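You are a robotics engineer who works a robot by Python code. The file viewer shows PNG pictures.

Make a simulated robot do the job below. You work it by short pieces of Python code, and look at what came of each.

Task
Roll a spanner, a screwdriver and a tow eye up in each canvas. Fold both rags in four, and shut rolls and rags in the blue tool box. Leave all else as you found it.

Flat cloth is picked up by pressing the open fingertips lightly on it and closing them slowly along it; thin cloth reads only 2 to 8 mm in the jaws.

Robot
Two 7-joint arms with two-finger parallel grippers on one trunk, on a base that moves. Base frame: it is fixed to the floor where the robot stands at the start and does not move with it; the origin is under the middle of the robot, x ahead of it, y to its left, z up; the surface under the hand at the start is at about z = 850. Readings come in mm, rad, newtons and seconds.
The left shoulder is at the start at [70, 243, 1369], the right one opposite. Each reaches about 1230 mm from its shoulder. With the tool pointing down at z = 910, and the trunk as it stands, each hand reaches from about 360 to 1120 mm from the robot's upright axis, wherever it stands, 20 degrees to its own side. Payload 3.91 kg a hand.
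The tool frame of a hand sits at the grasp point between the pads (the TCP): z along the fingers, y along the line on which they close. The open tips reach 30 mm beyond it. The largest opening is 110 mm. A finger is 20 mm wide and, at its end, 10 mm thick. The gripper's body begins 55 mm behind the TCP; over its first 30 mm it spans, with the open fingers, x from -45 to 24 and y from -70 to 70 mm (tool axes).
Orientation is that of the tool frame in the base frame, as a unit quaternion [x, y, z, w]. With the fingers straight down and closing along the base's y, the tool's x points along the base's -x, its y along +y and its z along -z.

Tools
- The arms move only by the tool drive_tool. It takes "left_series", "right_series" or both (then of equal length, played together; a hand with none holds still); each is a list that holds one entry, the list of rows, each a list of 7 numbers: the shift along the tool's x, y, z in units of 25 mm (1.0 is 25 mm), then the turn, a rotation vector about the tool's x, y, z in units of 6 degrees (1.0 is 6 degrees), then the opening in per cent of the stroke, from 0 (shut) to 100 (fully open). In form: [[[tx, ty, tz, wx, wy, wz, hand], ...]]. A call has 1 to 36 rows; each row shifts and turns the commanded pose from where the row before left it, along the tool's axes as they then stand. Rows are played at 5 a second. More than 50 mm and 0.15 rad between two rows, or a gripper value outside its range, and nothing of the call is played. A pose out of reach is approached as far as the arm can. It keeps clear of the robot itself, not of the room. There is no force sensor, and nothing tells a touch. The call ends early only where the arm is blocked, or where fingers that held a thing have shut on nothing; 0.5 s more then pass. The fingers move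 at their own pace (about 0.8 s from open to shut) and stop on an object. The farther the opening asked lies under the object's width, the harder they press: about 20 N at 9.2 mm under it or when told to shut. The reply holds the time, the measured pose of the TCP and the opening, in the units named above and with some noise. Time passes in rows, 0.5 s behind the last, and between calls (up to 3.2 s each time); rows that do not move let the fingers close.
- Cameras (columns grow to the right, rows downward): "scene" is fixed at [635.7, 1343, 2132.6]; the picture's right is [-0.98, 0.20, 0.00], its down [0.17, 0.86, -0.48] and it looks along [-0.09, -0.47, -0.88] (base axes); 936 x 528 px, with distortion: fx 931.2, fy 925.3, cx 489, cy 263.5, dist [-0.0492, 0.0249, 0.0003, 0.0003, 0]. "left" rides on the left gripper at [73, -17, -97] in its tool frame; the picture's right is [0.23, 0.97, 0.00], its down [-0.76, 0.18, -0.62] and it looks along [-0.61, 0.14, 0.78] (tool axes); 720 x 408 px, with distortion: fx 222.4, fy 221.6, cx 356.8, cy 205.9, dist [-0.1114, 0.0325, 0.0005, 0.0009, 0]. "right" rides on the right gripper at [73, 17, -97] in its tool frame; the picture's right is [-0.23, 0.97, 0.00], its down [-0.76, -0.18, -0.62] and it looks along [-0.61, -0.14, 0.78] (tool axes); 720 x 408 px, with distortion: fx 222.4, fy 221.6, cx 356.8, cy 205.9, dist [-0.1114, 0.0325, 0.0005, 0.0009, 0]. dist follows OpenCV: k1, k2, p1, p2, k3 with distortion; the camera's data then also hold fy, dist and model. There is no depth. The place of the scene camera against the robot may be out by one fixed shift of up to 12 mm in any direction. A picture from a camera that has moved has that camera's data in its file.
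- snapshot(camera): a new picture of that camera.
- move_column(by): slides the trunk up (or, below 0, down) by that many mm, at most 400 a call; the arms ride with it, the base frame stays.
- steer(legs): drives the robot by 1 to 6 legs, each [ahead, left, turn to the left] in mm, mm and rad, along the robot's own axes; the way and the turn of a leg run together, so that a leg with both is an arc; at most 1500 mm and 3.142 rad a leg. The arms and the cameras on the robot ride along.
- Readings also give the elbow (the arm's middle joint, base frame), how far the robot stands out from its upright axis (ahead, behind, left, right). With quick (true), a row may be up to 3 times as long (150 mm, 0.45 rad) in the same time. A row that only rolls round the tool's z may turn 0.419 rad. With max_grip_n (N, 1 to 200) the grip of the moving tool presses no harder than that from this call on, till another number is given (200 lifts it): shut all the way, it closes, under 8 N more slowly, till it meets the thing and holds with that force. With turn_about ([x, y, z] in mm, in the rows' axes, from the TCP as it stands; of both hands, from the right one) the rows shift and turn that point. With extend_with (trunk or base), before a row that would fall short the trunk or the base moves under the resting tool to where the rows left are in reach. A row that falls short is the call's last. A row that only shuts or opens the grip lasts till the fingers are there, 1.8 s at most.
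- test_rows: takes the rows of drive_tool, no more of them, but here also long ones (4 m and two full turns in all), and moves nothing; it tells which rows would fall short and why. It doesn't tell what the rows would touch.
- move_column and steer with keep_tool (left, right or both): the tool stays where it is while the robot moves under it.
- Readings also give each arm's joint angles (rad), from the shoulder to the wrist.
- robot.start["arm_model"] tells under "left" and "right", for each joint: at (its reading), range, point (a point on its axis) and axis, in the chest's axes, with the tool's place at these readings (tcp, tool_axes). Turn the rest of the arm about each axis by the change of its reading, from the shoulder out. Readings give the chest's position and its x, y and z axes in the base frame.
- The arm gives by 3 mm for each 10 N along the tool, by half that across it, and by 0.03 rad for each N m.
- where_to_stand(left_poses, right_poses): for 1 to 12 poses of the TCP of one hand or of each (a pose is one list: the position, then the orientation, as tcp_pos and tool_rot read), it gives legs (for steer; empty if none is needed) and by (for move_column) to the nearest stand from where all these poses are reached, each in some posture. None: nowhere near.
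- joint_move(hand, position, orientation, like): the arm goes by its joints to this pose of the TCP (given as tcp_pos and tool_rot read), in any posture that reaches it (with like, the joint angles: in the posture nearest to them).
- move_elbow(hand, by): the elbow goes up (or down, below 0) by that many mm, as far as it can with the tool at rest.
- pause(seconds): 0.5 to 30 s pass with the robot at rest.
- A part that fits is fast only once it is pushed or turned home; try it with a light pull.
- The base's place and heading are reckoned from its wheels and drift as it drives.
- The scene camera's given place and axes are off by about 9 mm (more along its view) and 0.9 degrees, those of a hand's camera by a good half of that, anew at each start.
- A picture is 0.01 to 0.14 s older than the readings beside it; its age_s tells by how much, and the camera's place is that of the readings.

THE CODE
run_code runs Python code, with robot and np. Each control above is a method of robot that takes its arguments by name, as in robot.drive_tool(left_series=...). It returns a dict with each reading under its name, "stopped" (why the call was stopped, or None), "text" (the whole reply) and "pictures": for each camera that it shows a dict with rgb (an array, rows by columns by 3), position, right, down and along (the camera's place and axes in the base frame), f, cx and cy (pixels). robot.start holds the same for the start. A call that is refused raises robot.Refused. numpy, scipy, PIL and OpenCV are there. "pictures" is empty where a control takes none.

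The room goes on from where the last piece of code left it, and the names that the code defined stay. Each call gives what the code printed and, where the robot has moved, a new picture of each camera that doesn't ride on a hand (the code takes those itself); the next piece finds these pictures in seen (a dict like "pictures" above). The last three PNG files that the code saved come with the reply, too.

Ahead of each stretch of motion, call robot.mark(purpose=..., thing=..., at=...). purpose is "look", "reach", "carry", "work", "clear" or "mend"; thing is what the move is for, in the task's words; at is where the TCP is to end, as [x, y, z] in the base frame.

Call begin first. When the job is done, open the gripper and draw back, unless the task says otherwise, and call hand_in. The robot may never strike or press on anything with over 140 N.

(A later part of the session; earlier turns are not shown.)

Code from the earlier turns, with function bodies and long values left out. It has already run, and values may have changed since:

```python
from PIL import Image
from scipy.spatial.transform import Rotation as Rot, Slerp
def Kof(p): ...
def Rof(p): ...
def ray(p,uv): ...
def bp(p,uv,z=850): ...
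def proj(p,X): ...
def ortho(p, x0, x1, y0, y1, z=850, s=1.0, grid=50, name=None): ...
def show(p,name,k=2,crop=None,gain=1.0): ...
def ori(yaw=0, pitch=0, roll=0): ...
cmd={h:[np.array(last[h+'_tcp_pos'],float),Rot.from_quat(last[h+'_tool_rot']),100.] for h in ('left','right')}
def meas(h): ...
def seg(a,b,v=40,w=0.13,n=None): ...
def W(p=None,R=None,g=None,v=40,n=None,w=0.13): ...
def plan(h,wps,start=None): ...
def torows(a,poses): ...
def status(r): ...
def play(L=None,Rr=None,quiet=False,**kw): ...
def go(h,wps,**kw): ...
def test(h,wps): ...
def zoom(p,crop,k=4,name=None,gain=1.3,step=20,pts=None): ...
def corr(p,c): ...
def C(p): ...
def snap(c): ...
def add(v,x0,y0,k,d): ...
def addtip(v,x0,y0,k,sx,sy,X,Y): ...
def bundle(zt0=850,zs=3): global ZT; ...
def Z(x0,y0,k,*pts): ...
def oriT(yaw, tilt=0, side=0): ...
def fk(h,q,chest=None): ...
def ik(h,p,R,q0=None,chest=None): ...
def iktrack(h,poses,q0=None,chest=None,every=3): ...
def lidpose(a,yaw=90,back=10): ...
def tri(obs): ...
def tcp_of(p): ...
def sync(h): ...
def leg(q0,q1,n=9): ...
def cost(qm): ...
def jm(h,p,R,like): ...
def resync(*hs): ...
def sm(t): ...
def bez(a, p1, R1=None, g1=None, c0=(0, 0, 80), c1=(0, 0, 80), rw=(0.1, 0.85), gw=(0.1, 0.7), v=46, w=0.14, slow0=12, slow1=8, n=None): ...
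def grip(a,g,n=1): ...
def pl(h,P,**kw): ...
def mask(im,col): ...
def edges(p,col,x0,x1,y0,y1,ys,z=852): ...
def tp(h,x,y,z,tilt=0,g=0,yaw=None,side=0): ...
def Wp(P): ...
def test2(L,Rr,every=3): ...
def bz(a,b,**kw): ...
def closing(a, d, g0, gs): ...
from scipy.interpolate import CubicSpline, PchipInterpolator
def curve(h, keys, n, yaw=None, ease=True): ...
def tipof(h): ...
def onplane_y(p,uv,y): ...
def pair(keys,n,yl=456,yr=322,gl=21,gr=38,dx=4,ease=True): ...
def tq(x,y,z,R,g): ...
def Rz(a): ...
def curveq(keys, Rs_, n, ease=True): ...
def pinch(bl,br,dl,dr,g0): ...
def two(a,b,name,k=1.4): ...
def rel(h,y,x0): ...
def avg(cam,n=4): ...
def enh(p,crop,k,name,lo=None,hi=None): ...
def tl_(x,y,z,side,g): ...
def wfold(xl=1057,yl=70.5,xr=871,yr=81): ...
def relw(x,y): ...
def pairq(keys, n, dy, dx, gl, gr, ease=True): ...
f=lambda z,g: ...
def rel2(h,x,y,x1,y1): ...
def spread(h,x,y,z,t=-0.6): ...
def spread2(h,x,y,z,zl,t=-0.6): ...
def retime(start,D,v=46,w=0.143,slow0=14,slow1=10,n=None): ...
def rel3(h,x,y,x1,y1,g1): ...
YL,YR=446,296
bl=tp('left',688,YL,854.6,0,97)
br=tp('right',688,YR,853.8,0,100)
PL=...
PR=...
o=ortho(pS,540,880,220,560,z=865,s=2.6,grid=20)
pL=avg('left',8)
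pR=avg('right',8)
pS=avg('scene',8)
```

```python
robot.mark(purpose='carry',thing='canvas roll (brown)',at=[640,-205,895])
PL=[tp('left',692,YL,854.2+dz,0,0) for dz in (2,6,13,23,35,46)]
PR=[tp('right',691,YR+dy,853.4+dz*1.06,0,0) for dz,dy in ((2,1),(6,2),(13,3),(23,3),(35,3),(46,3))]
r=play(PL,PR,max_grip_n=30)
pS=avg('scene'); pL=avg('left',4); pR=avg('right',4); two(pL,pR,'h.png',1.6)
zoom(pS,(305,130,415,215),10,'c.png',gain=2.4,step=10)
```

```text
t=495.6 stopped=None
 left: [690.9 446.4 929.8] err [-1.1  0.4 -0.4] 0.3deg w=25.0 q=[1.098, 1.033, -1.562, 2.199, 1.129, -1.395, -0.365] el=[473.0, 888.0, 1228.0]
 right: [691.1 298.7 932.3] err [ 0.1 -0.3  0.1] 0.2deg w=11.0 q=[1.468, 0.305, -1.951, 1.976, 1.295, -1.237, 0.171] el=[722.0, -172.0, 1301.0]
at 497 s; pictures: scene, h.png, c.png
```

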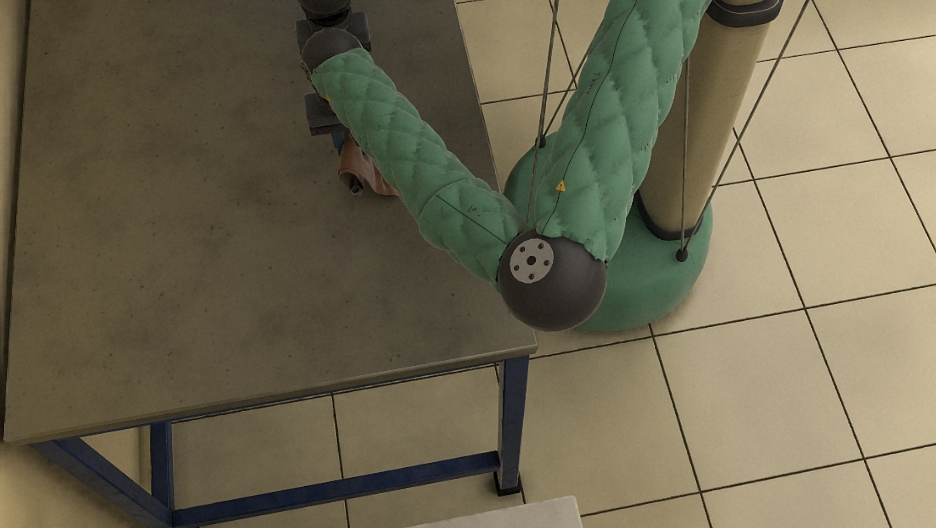

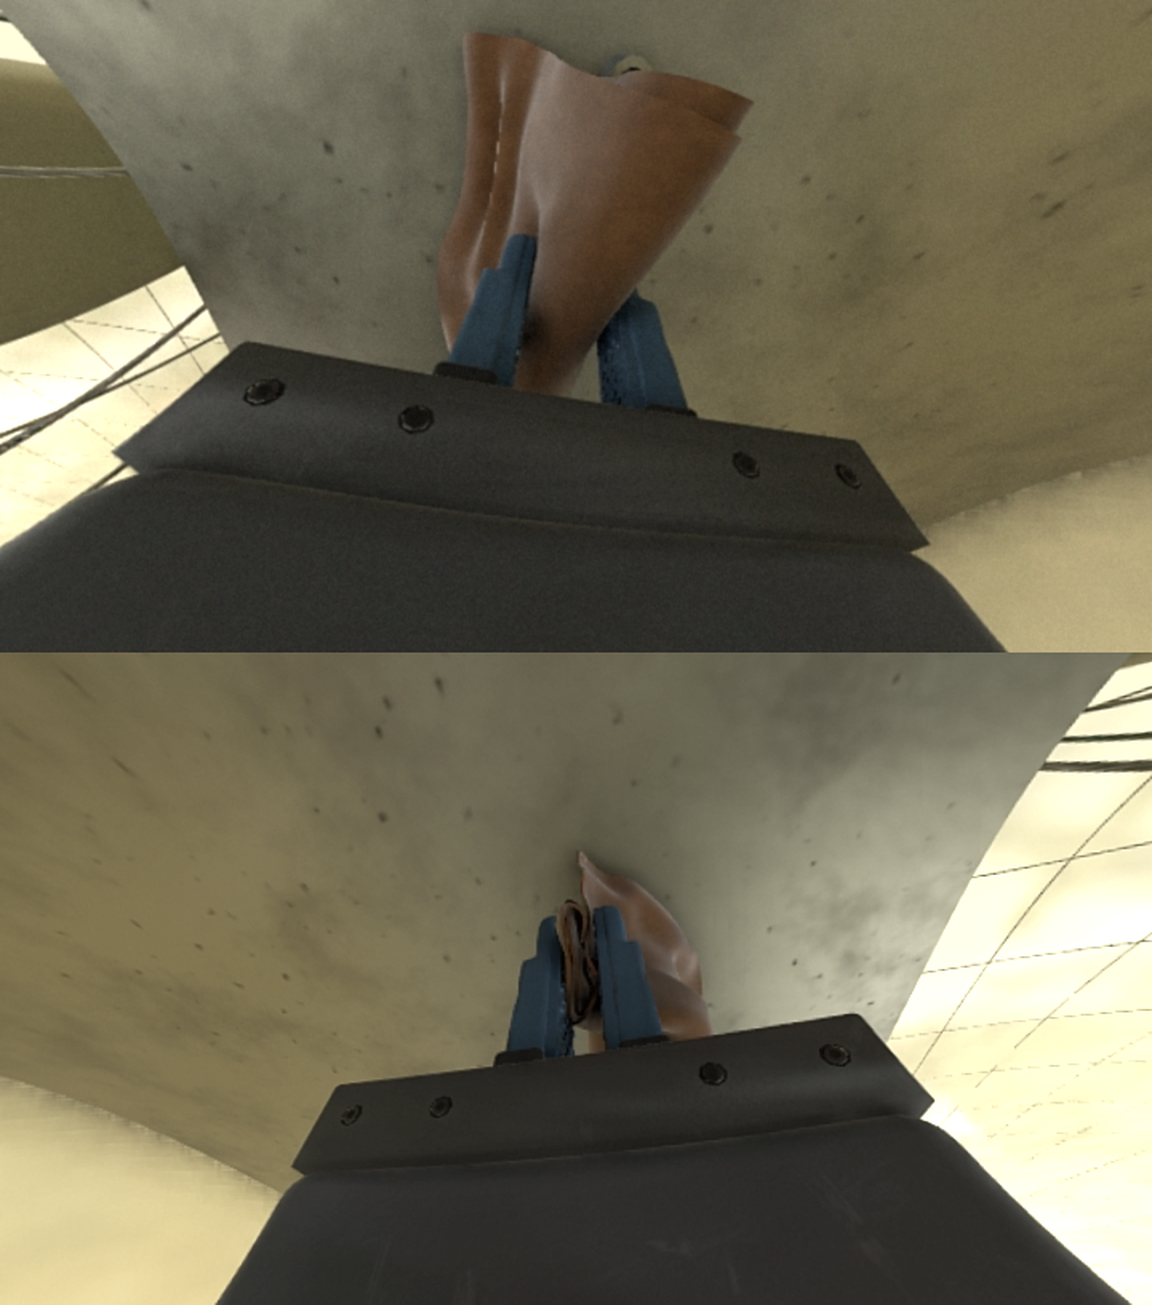

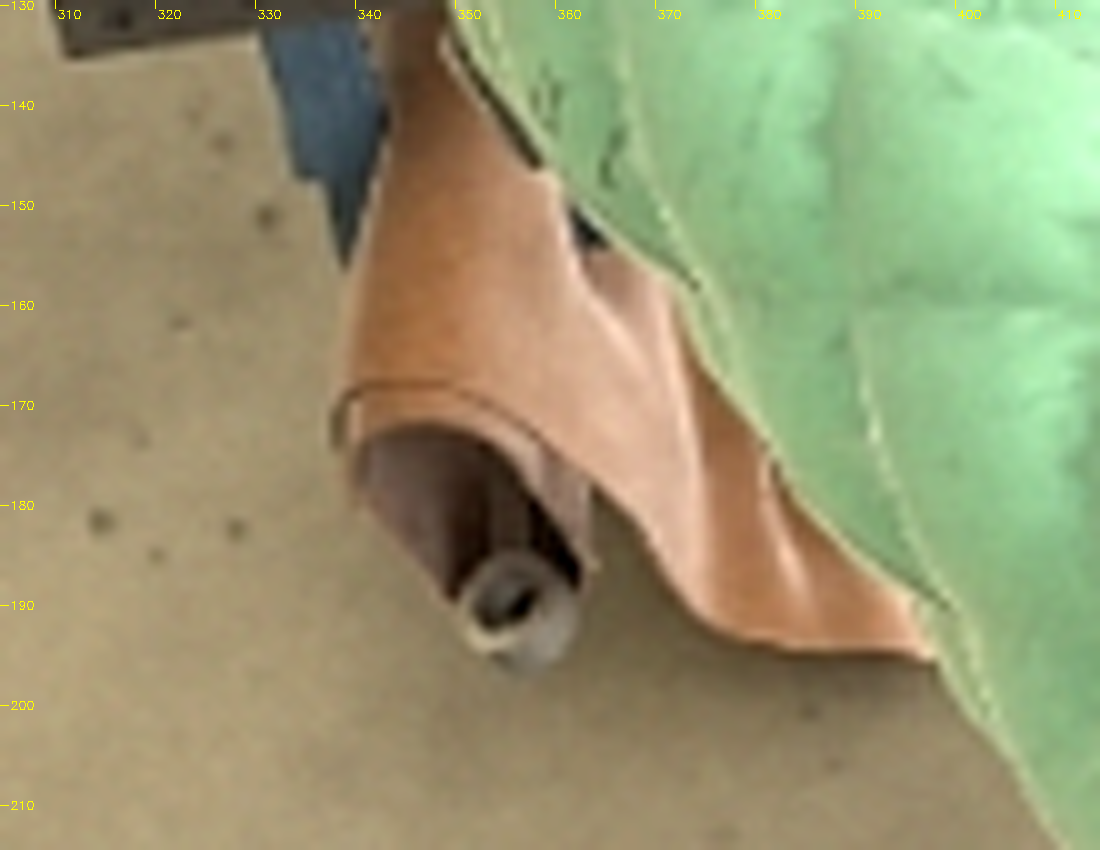

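```python
pL=avg('left',8); pR=avg('right',8); pS=avg('scene',8)
zoom(pL,(300,10,500,110),6,'a.png',gain=2.0)
zoom(pR,(300,110,480,260),6,'b.png',gain=2.0)
print(tri([(pL,(395.5,45)),(pS,(355.5,190))]))
```

```text
(array([696.8, 515. , 891.4]), [array([0.4, 0.2]), array([ 0.1, -0. ])])
at 497 s; pictures: a.png, b.png
```

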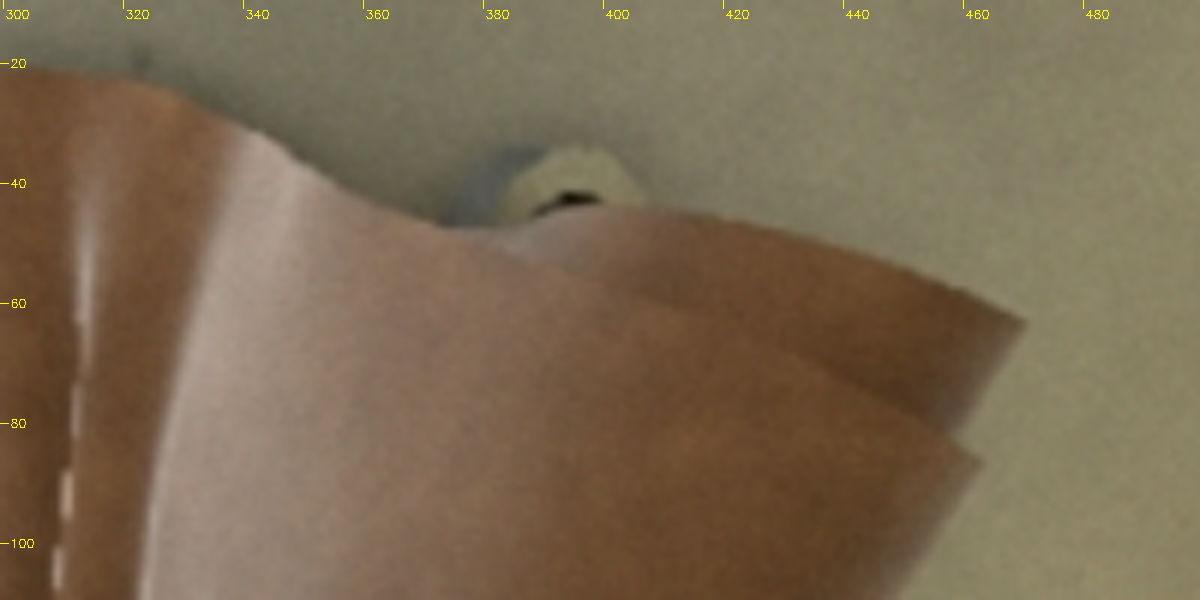

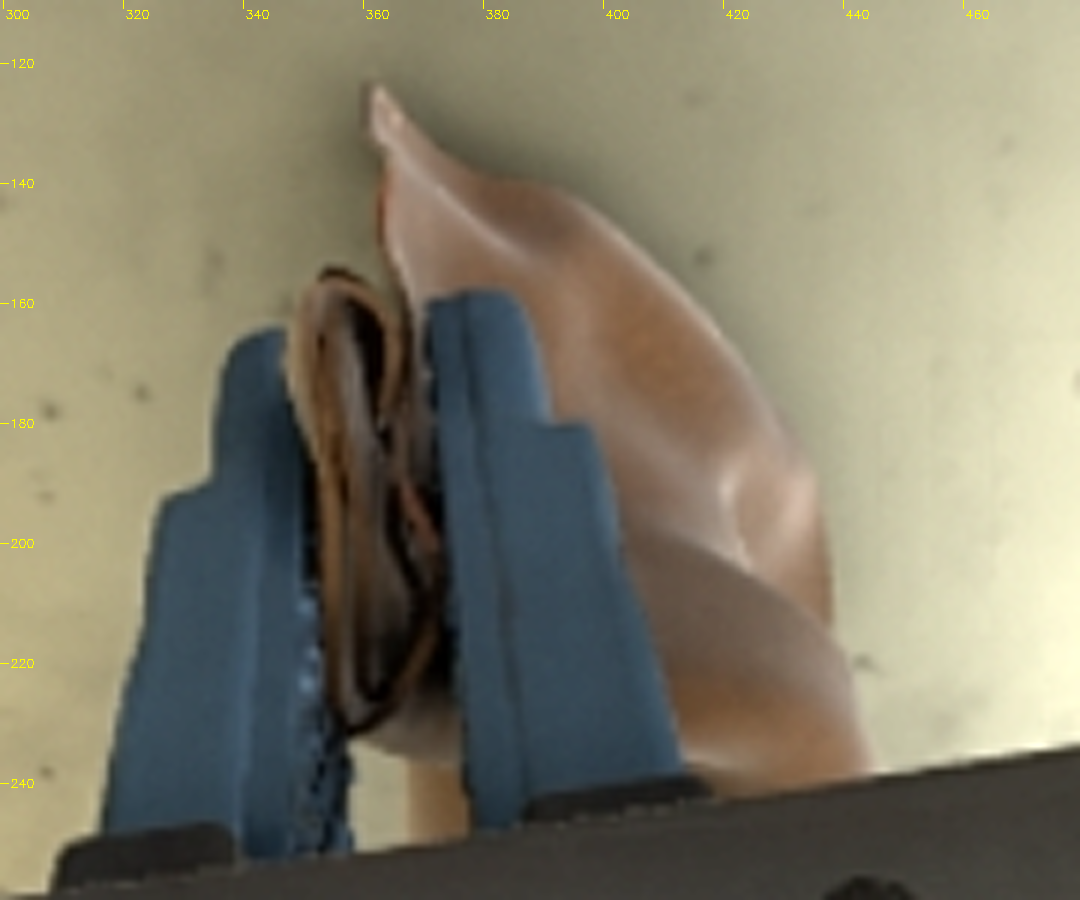

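```python
dLR=tipof('right')-tipof('left'); print(dLR,tipof('left'))
def rigid(keys,n=1200):
    K=np.array(keys,float); d=np.linalg.norm(np.diff(K[:,:3],axis=0),axis=1)**0.7+1; t=np.r_[0,np.cumsum(d)]; t/=t[-1]
    f=PchipInterpolator(t,K)
    A=[];B=[]
    for s in np.linspace(0,1,n+1)[1:]:
        k=f(s); Q=Rot.from_euler('y',-k[3],degrees=True)*Rot.from_euler('x',k[4],degrees=True)
        A.append(tp('left',*k[:3],k[3],0,side=k[4])); B.append(tp('right',*(k[:3]+Q.apply(dLR)),k[3],0,side=k[4]))
    return A,B
def retime2(A,B,v=26,w=0.07,slow0=8,slow1=8):
    D=[cmd['left']]+A
    ds=np.array([np.linalg.norm(b[0]-a[0]) for a,b in zip(D[:-1],D[1:])]); da=np.array([(a[1].inv()*b[1]).magnitude() for a,b in zip(D[:-1],D[1:])])
    s=np.r_[0,np.cumsum(ds)]; vl=np.minimum(v,np.minimum(slow0+.35*s,slow1+0.3*(s[-1]-s)))
    T=np.r_[0,np.cumsum(np.maximum(ds/vl[1:],da/w))]
    n=int(np.ceil(T[-1])); idx=np.minimum(np.searchsorted(T,np.linspace(0,T[-1],n+1)[1:]-1e-9),len(D)-1)-1
    return [A[i] for i in idx],[B[i] for i in idx]
s=tipof('left')
K1=[(s[0],s[1],s[2],0,0),(694,432,950,1,4),(702,340,1020,5,5),(716,150,1066,14,5),(724,-60,1070,24,5),(722,-160,1052,30,5),(710,-186,1008,32,4)]
A,B=retime2(*rigid(K1),v=27)
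print(len(A)); ok=test2(A,B,1) if len(A)<=36 else test2(A,B,2)
K2=[(710,-186,1008,32,4),(698,-187,948,34,3),(698,-187,919,32,2),(689,-187,901,27,1.5),(674,-187,888,18,1),(656,-187,878,8,1),(643,-187,872,1,1.5),(640,-187,869,0,2)]
A2,B2=rigid(K2,8)
ok2=test2(A[::3]+[A[-1]]+A2,B[::3]+[B[-1]]+B2,1)
```

```text
[  -1. -147.    2.] [692.  446.  900.2]
31
every row is in reach
every row is in reach
at 497 s; pictures: scene
```

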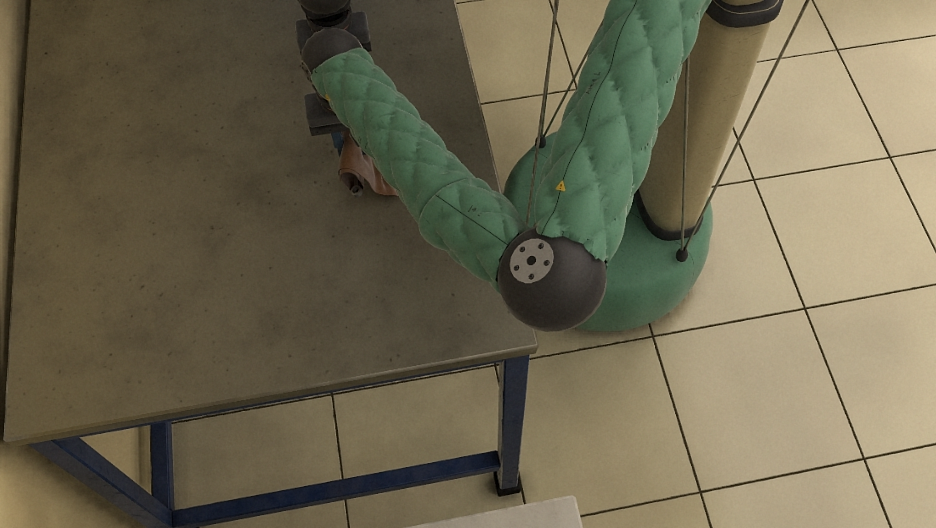

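```python
r=play(A,B)
pL=avg('left',5); pR=avg('right',5); two(pL,pR,'h.png',1.7)
```

```text
t=503.9 stopped=None
 left: [ 693.  -188.2 1032.8] err [-1.1 -0.1 -0.6] 0.3deg w=25.0 q=[1.36, -0.222, -1.73, 1.648, 0.84, -1.726, 0.328] el=[706.0, 288.0, 1254.0]
 right: [ 697.1 -334.7 1025.3] err [-0.6  0.2 -0.5] 0.4deg w=10.6 q=[1.707, 1.676, -2.098, 2.246, 0.935, -0.798, -0.778] el=[179.0, -584.0, 1347.0]
at 504 s; pictures: scene, h.png
```

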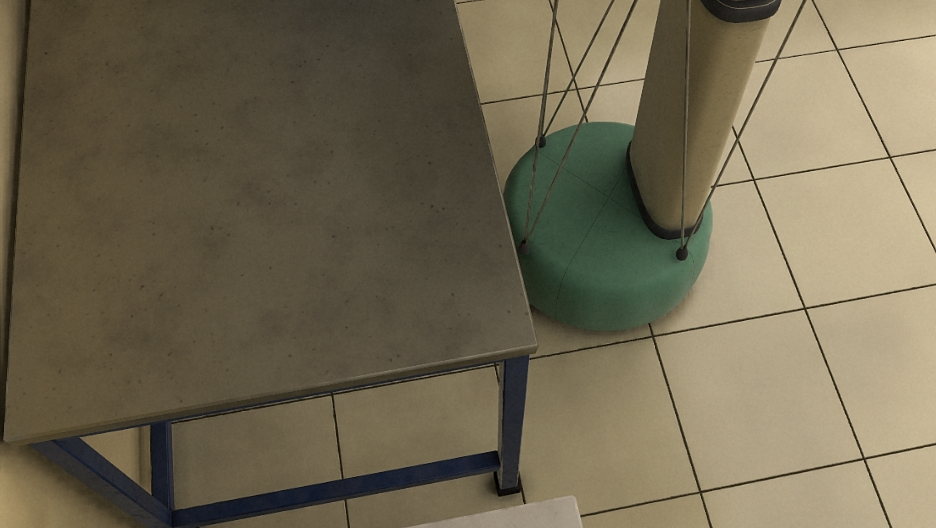

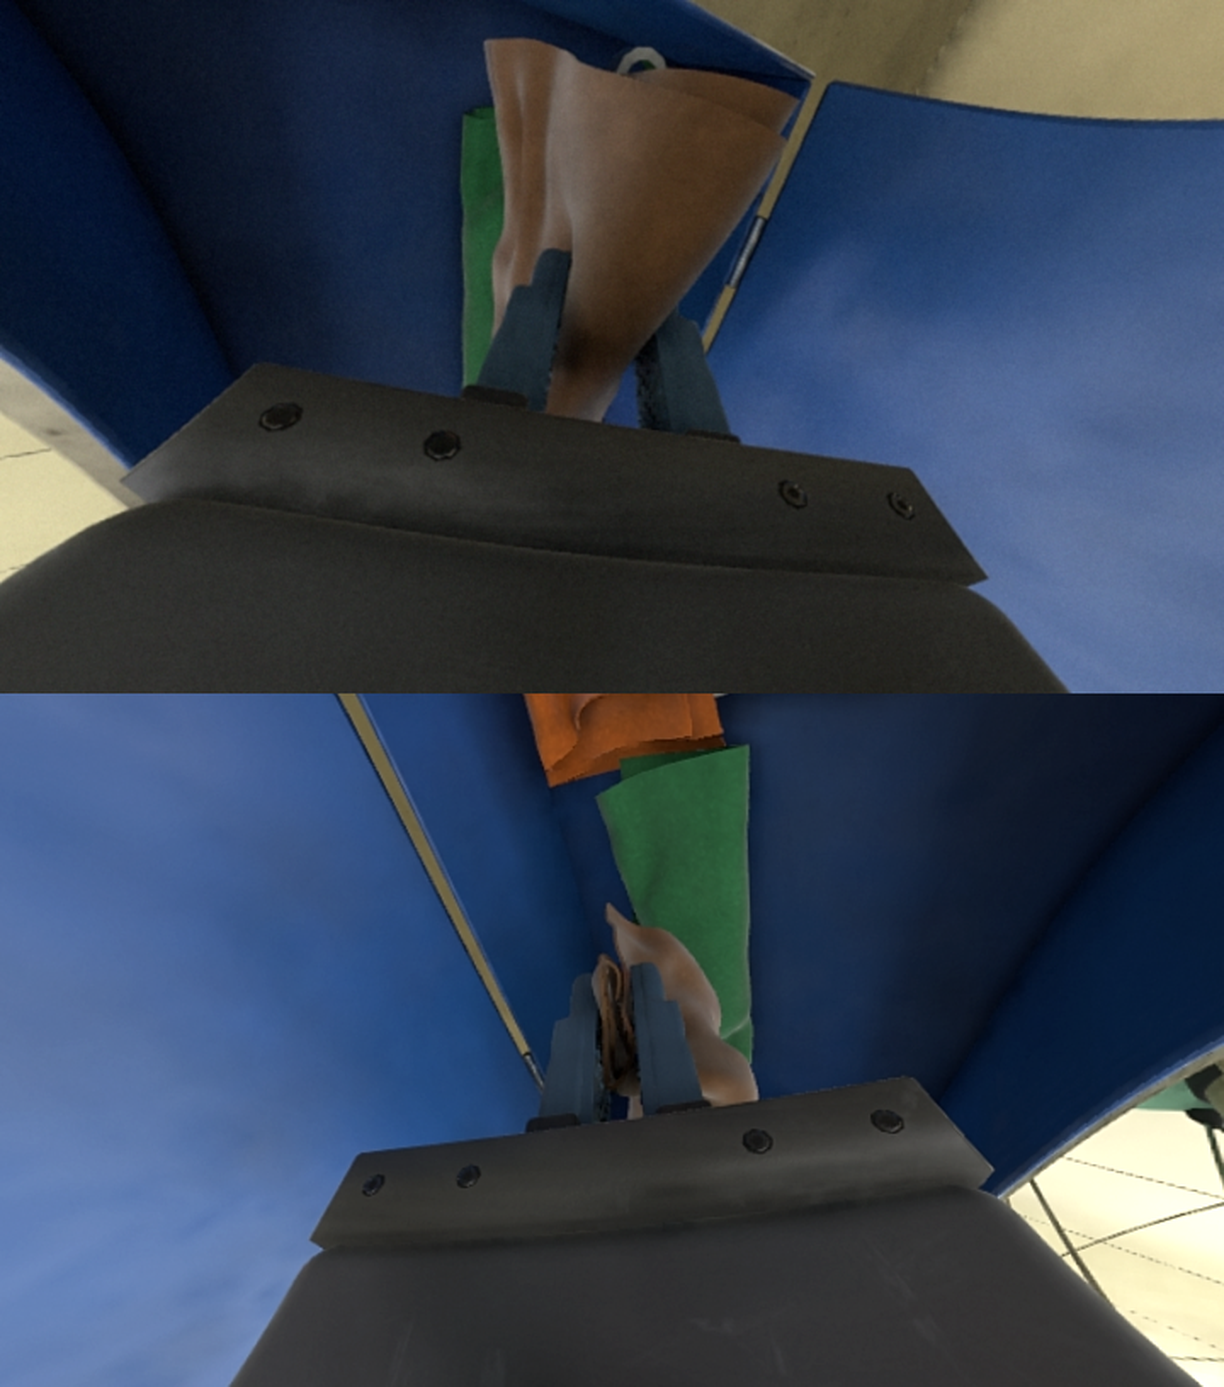

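```python
K2=[(710,-186,1008,32,4),(697,-189,948,34,3),(696,-190,919,32,2),(688,-190,901,27,1.5),(674,-190,888,18,1),(656,-190,878,8,1),(643,-190,872,1,1.5),(640,-190,869,0,2)]
A,B=retime2(*rigid(K2),v=20,w=0.075,slow0=8,slow1=4); print(len(A))
r=play(A,B)
pL=avg('left',5); pR=avg('right',5); two(pL,pR,'h.png',1.7)
```

```text
14
t=507.6 stopped=None
 left: [ 638.6 -191.   898.3] err [-1.4  0.  -0.7] 0.3deg w=25.0 q=[1.121, -0.187, -1.682, 1.497, 1.129, -1.553, 0.152] el=[670.0, 306.0, 1137.0]
 right: [ 639.2 -338.1  895.4] err [ 0.2 -0.1 -0.4] 0.3deg w=10.6 q=[1.574, 1.494, -2.171, 2.086, 1.267, -1.03, -0.901] el=[273.0, -580.0, 1348.0]
at 508 s; pictures: scene, h.png
```

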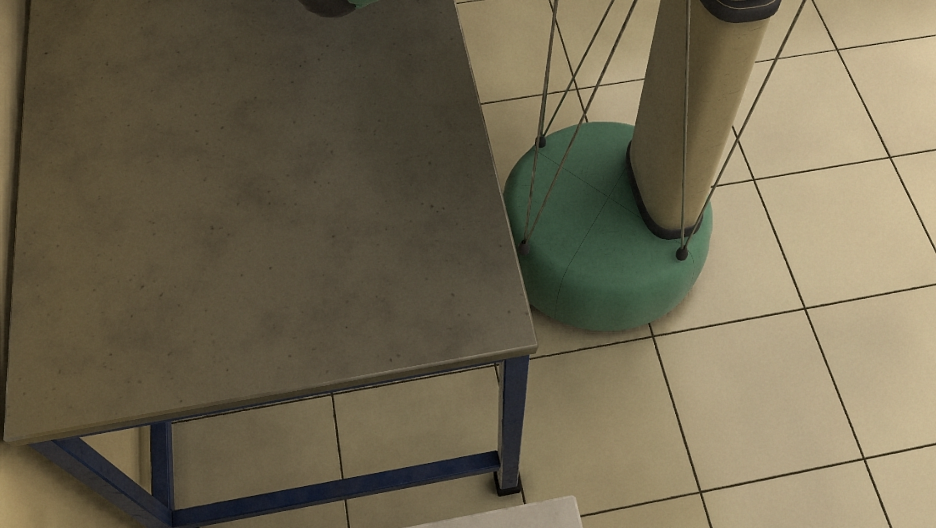

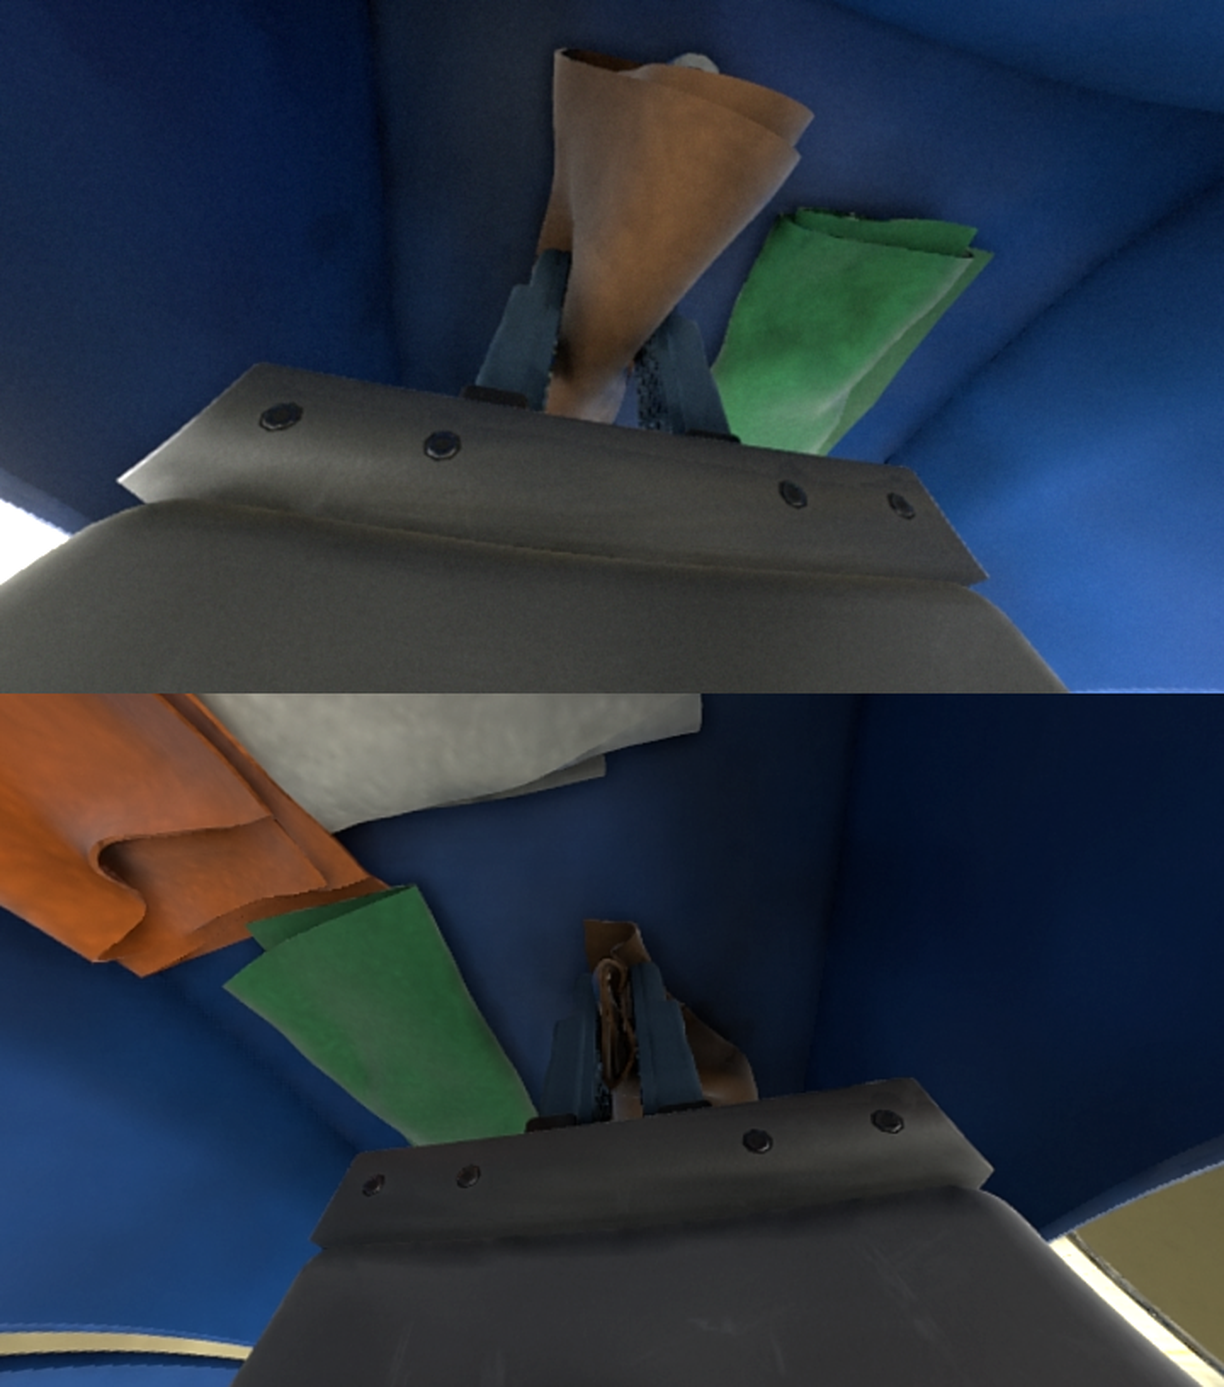

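```python
pL=avg('left',10); pR=avg('right',8)
o=ortho(pL,560,860,-230,-70,z=857,s=3.6,grid=20); Image.fromarray(np.clip(o*2.2,0,255).astype(np.uint8)).save('o.png')
zoom(pL,(300,0,600,180),4,'a.png',gain=2.0)
zoom(pR,(300,110,480,260),6,'b.png',gain=2.6)
print(pL['position'],bp(pL,[(407,31.5)],z=868),bp(pL,[(329,29)],z=870),bp(pL,[(400,38)],z=895))
```

```text
[ 625.8 -127.8  993.8] [[ 646.7 -114.6  868. ]] [[ 611.6 -122.4  870. ]] [[ 640.4 -120.   895. ]]
at 508 s; pictures: o.png, a.png, b.png
```

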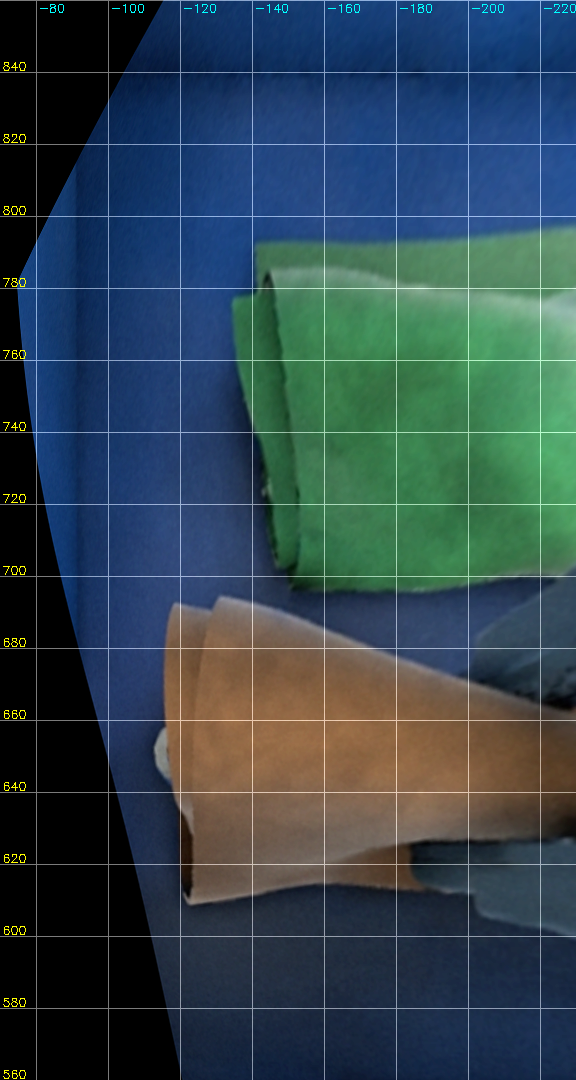

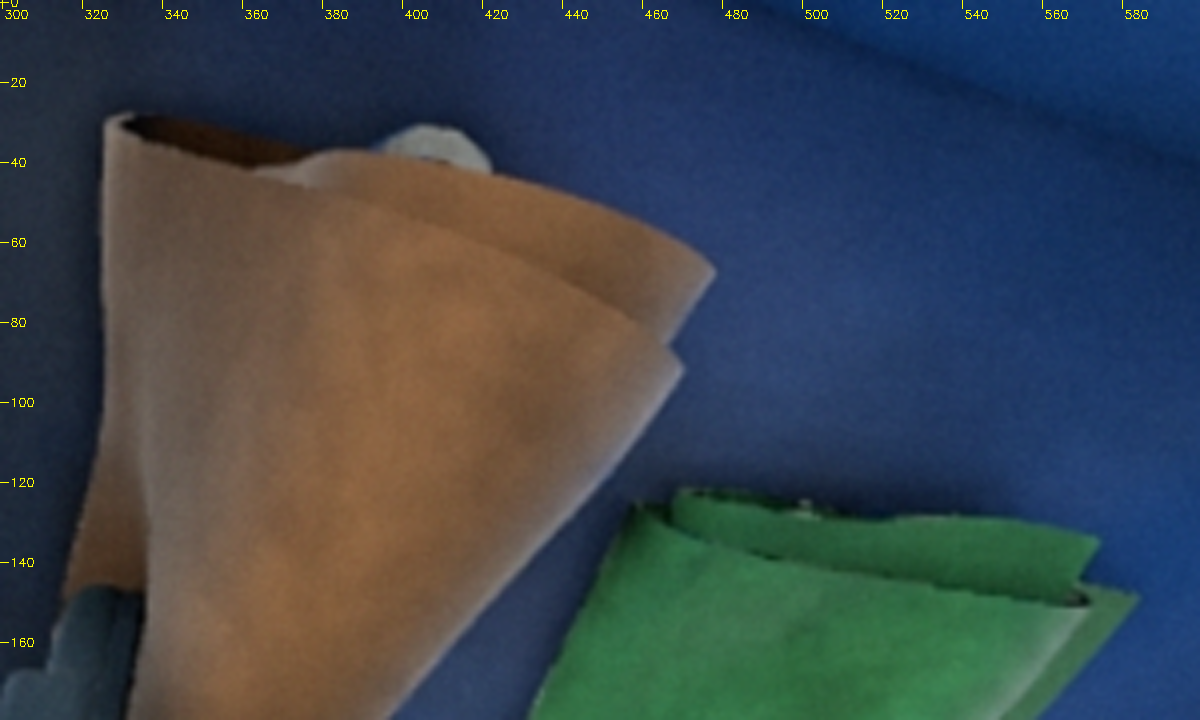

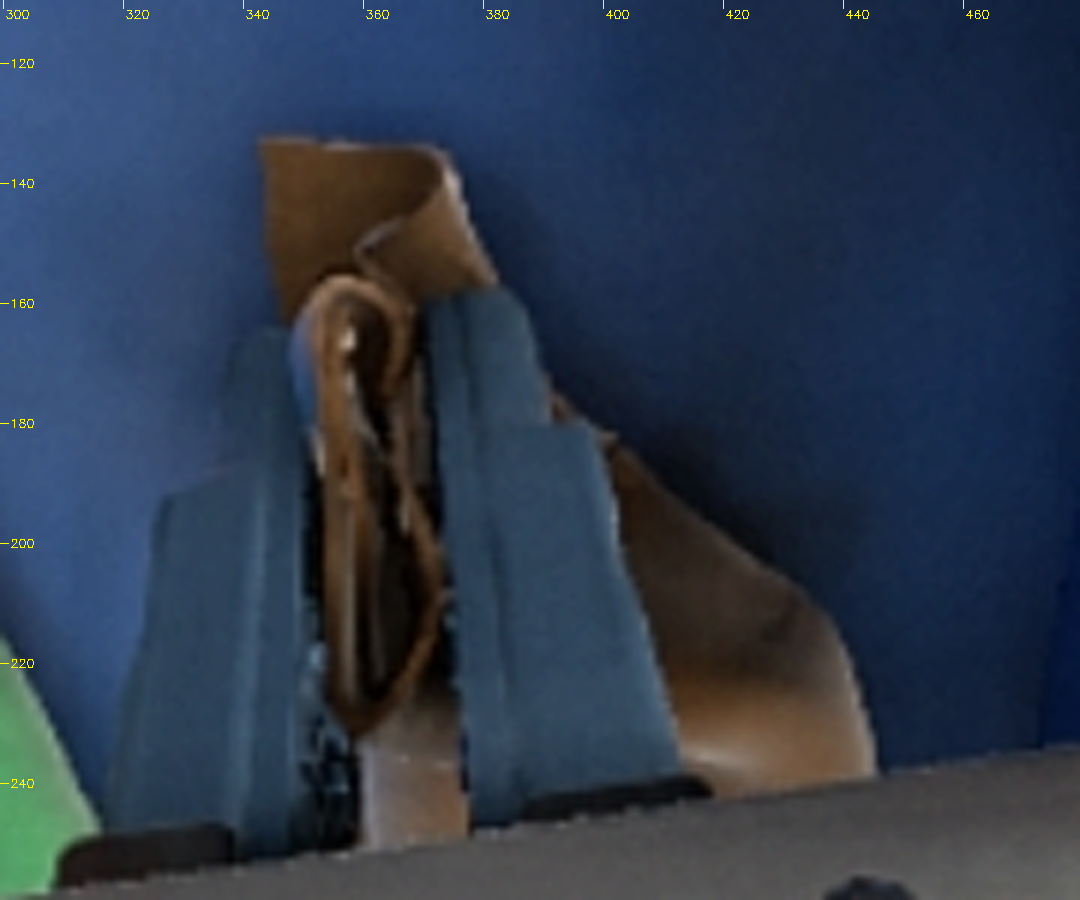

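```python
robot.mark(purpose='mend',thing='canvas roll (brown): butt the spanner back in',at=[640,-151,899])
tr=tipof('right'); print(tr)
PR=[tp('right',tr[0],tr[1],864,0,0,side=1.5)]+[tp('right',tr[0]-2,tr[1],z,0,g,side=1) for z,g in ((863.5,22),(864,42),(865,62),(866,76),(866,76))]
PL=[cmd['left']]*5+[tp('left',640,y,869,0,0,side=2) for y in (-186,-178,-170,-164,-159,-155,-152,-150.5,-150.5,-153,-160,-169,-176,-180)]
r=play(PL,PR)
pL=avg('left',8); pR=avg('right',8); two(pL,pR,'h.png',1.7)
zoom(pL,(300,0,600,180),4,'a.png',gain=2.0)
print(pL['position'])
```

```text
[ 639.  -337.   865.8]
t=512.5 stopped=None
 left: [ 639.  -180.6  898. ] err [-1.   0.4 -1. ] 0.2deg w=25.0 q=[1.115, -0.166, -1.676, 1.52, 1.121, -1.557, 0.15] el=[671.0, 316.9, 1133.0]
 right: [ 637.3 -337.7  894.9] err [ 0.3 -0.2 -1.1] 0.2deg w=75.8 q=[1.571, 1.491, -2.169, 2.091, 1.248, -1.045, -0.883] el=[275.0, -580.0, 1347.0]
[ 626.3 -117.1  993.5]
at 512 s; pictures: scene, h.png, a.png
```

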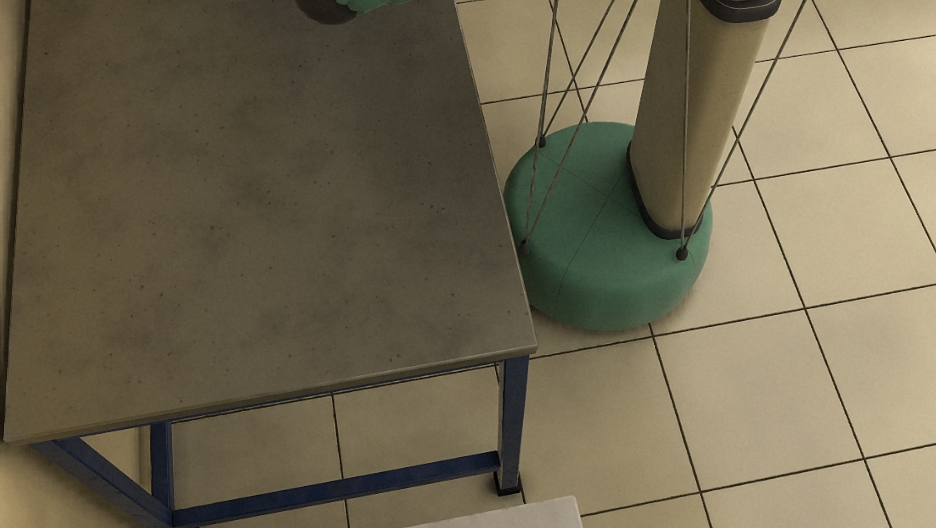

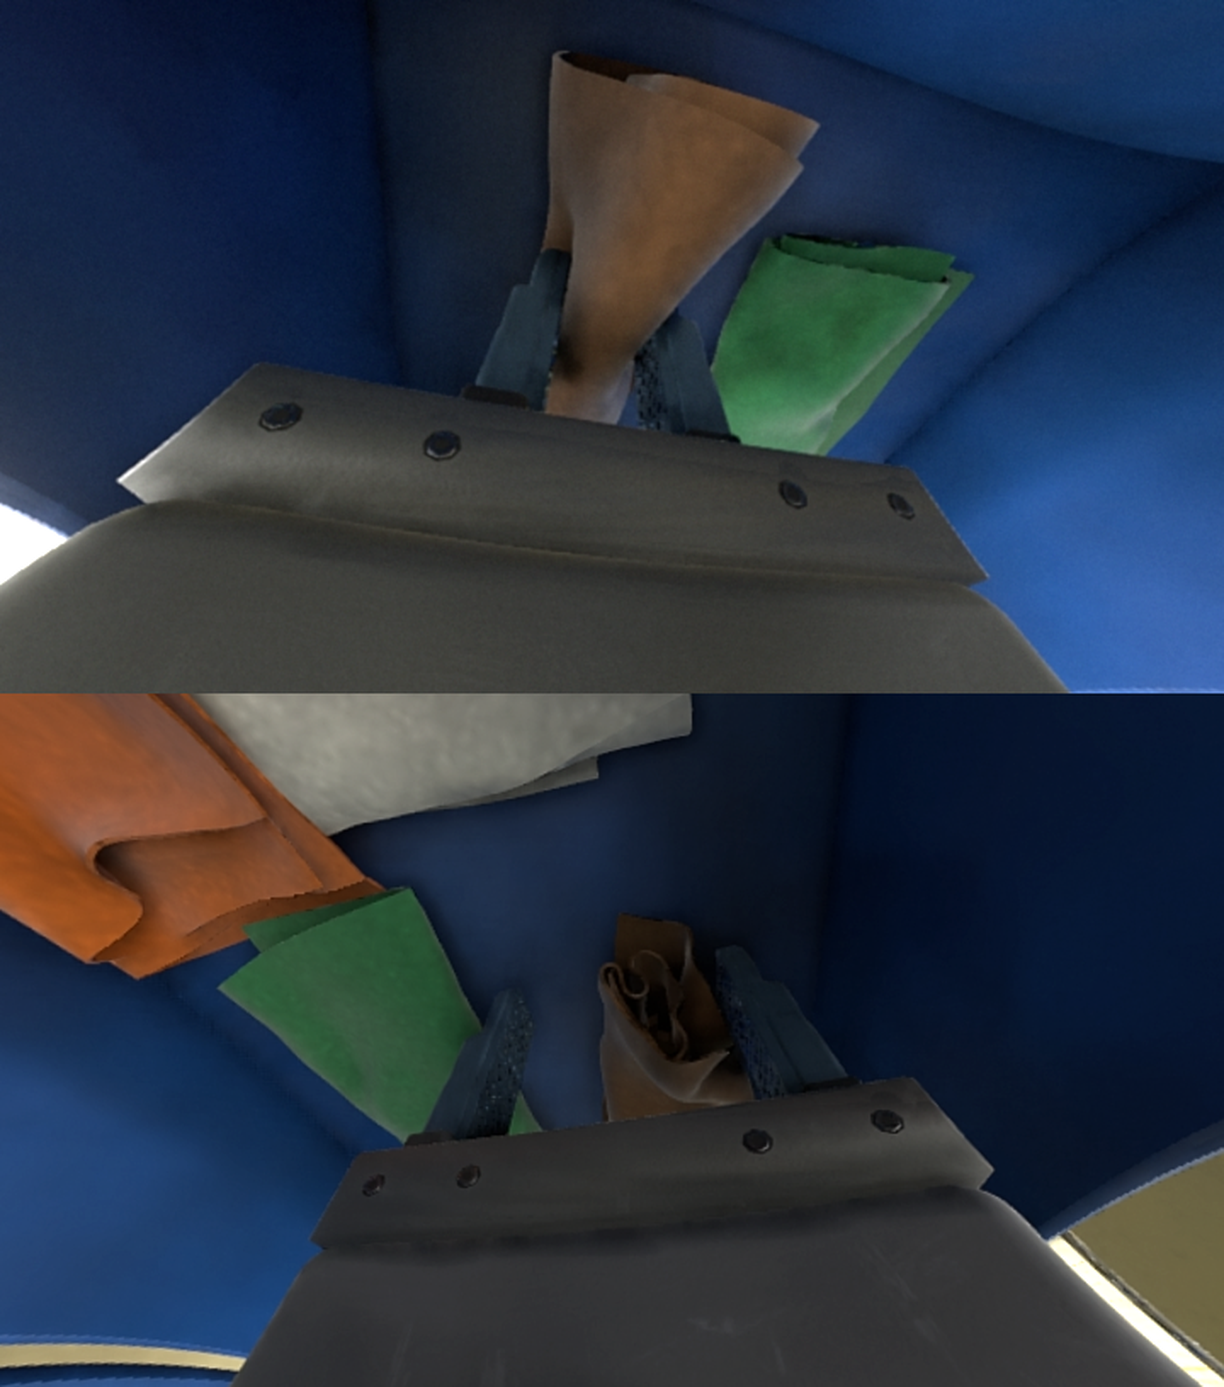

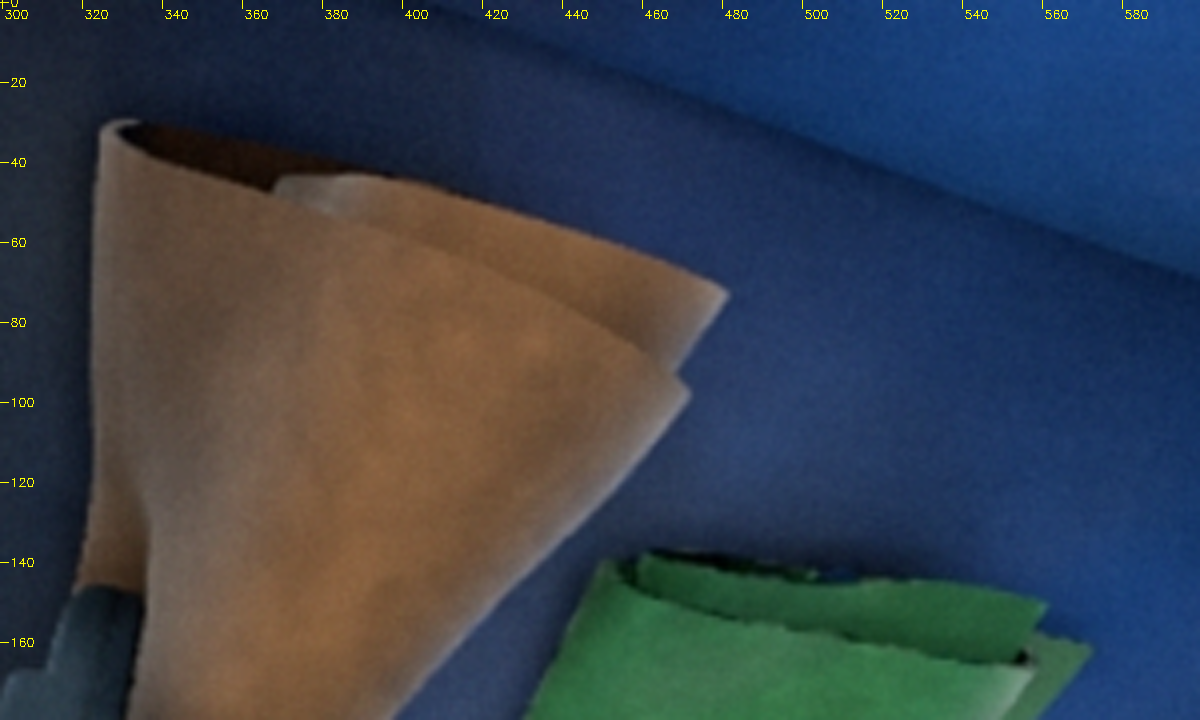

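```python
robot.mark(purpose='clear',thing='canvas roll (brown)',at=[660,-165,1020])
PL=[tp('left',640,-180,865,0,0,side=2),tp('left',640,-180,863.5,0,36,side=2),tp('left',640,-180,864,0,56,side=2),tp('left',640,-180,866,0,76,side=2),tp('left',640,-180,872,0,88,side=2),tp('left',640,-180,890,0,88,side=2)]
PR=[cmd['right']]*3+[tp('right',x,-337,z,0,g,side=1) for x,z,g in ((636,868,84),(636,876,90),(636,894,90))]
PL+=bz(PL[-1],tp('left',672,-160,1000,0,100),c0=(0,0,55),c1=(-15,-10,-25),slow0=26,slow1=16,n=4)
PR+=bz(PR[-1],tp('right',672,-350,1000,0,100),c0=(0,0,55),c1=(-15,8,-25),slow0=26,slow1=16,n=4)
if test2(PL,PR,2):
    r=play(PL,PR)
    pL=avg('left',10); pR=avg('right',10); two(pL,pR,'h.png',1.8); pLf,pRf=pL,pR
    a=ortho(pL,550,850,-420,-80,z=875,s=3,grid=20); b=ortho(pR,550,850,-420,-80,z=875,s=3,grid=20)
    Image.fromarray(np.clip(a*2.0,0,255).astype(np.uint8)).save('a.png'); Image.fromarray(np.clip(b*1.8,0,255).astype(np.uint8)).save('b.png')
```

```text
every row is in reach
t=515.3 stopped=None
 left: [ 670.7 -159.9 1029.9] err [-1.3  0.1 -0.1] 0.3deg w=99.7 q=[1.239, -0.112, -1.539, 1.634, 1.239, -1.653, 0.155] el=[704.0, 345.0, 1196.0]
 right: [ 671.  -351.1 1029.7] err [-1.  -1.1 -0.3] 0.5deg w=99.7 q=[1.679, 1.562, -1.977, 2.135, 1.401, -1.309, -0.972] el=[241.0, -584.0, 1358.0]
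at 515 s; pictures: scene, h.png, a.png, b.png
```

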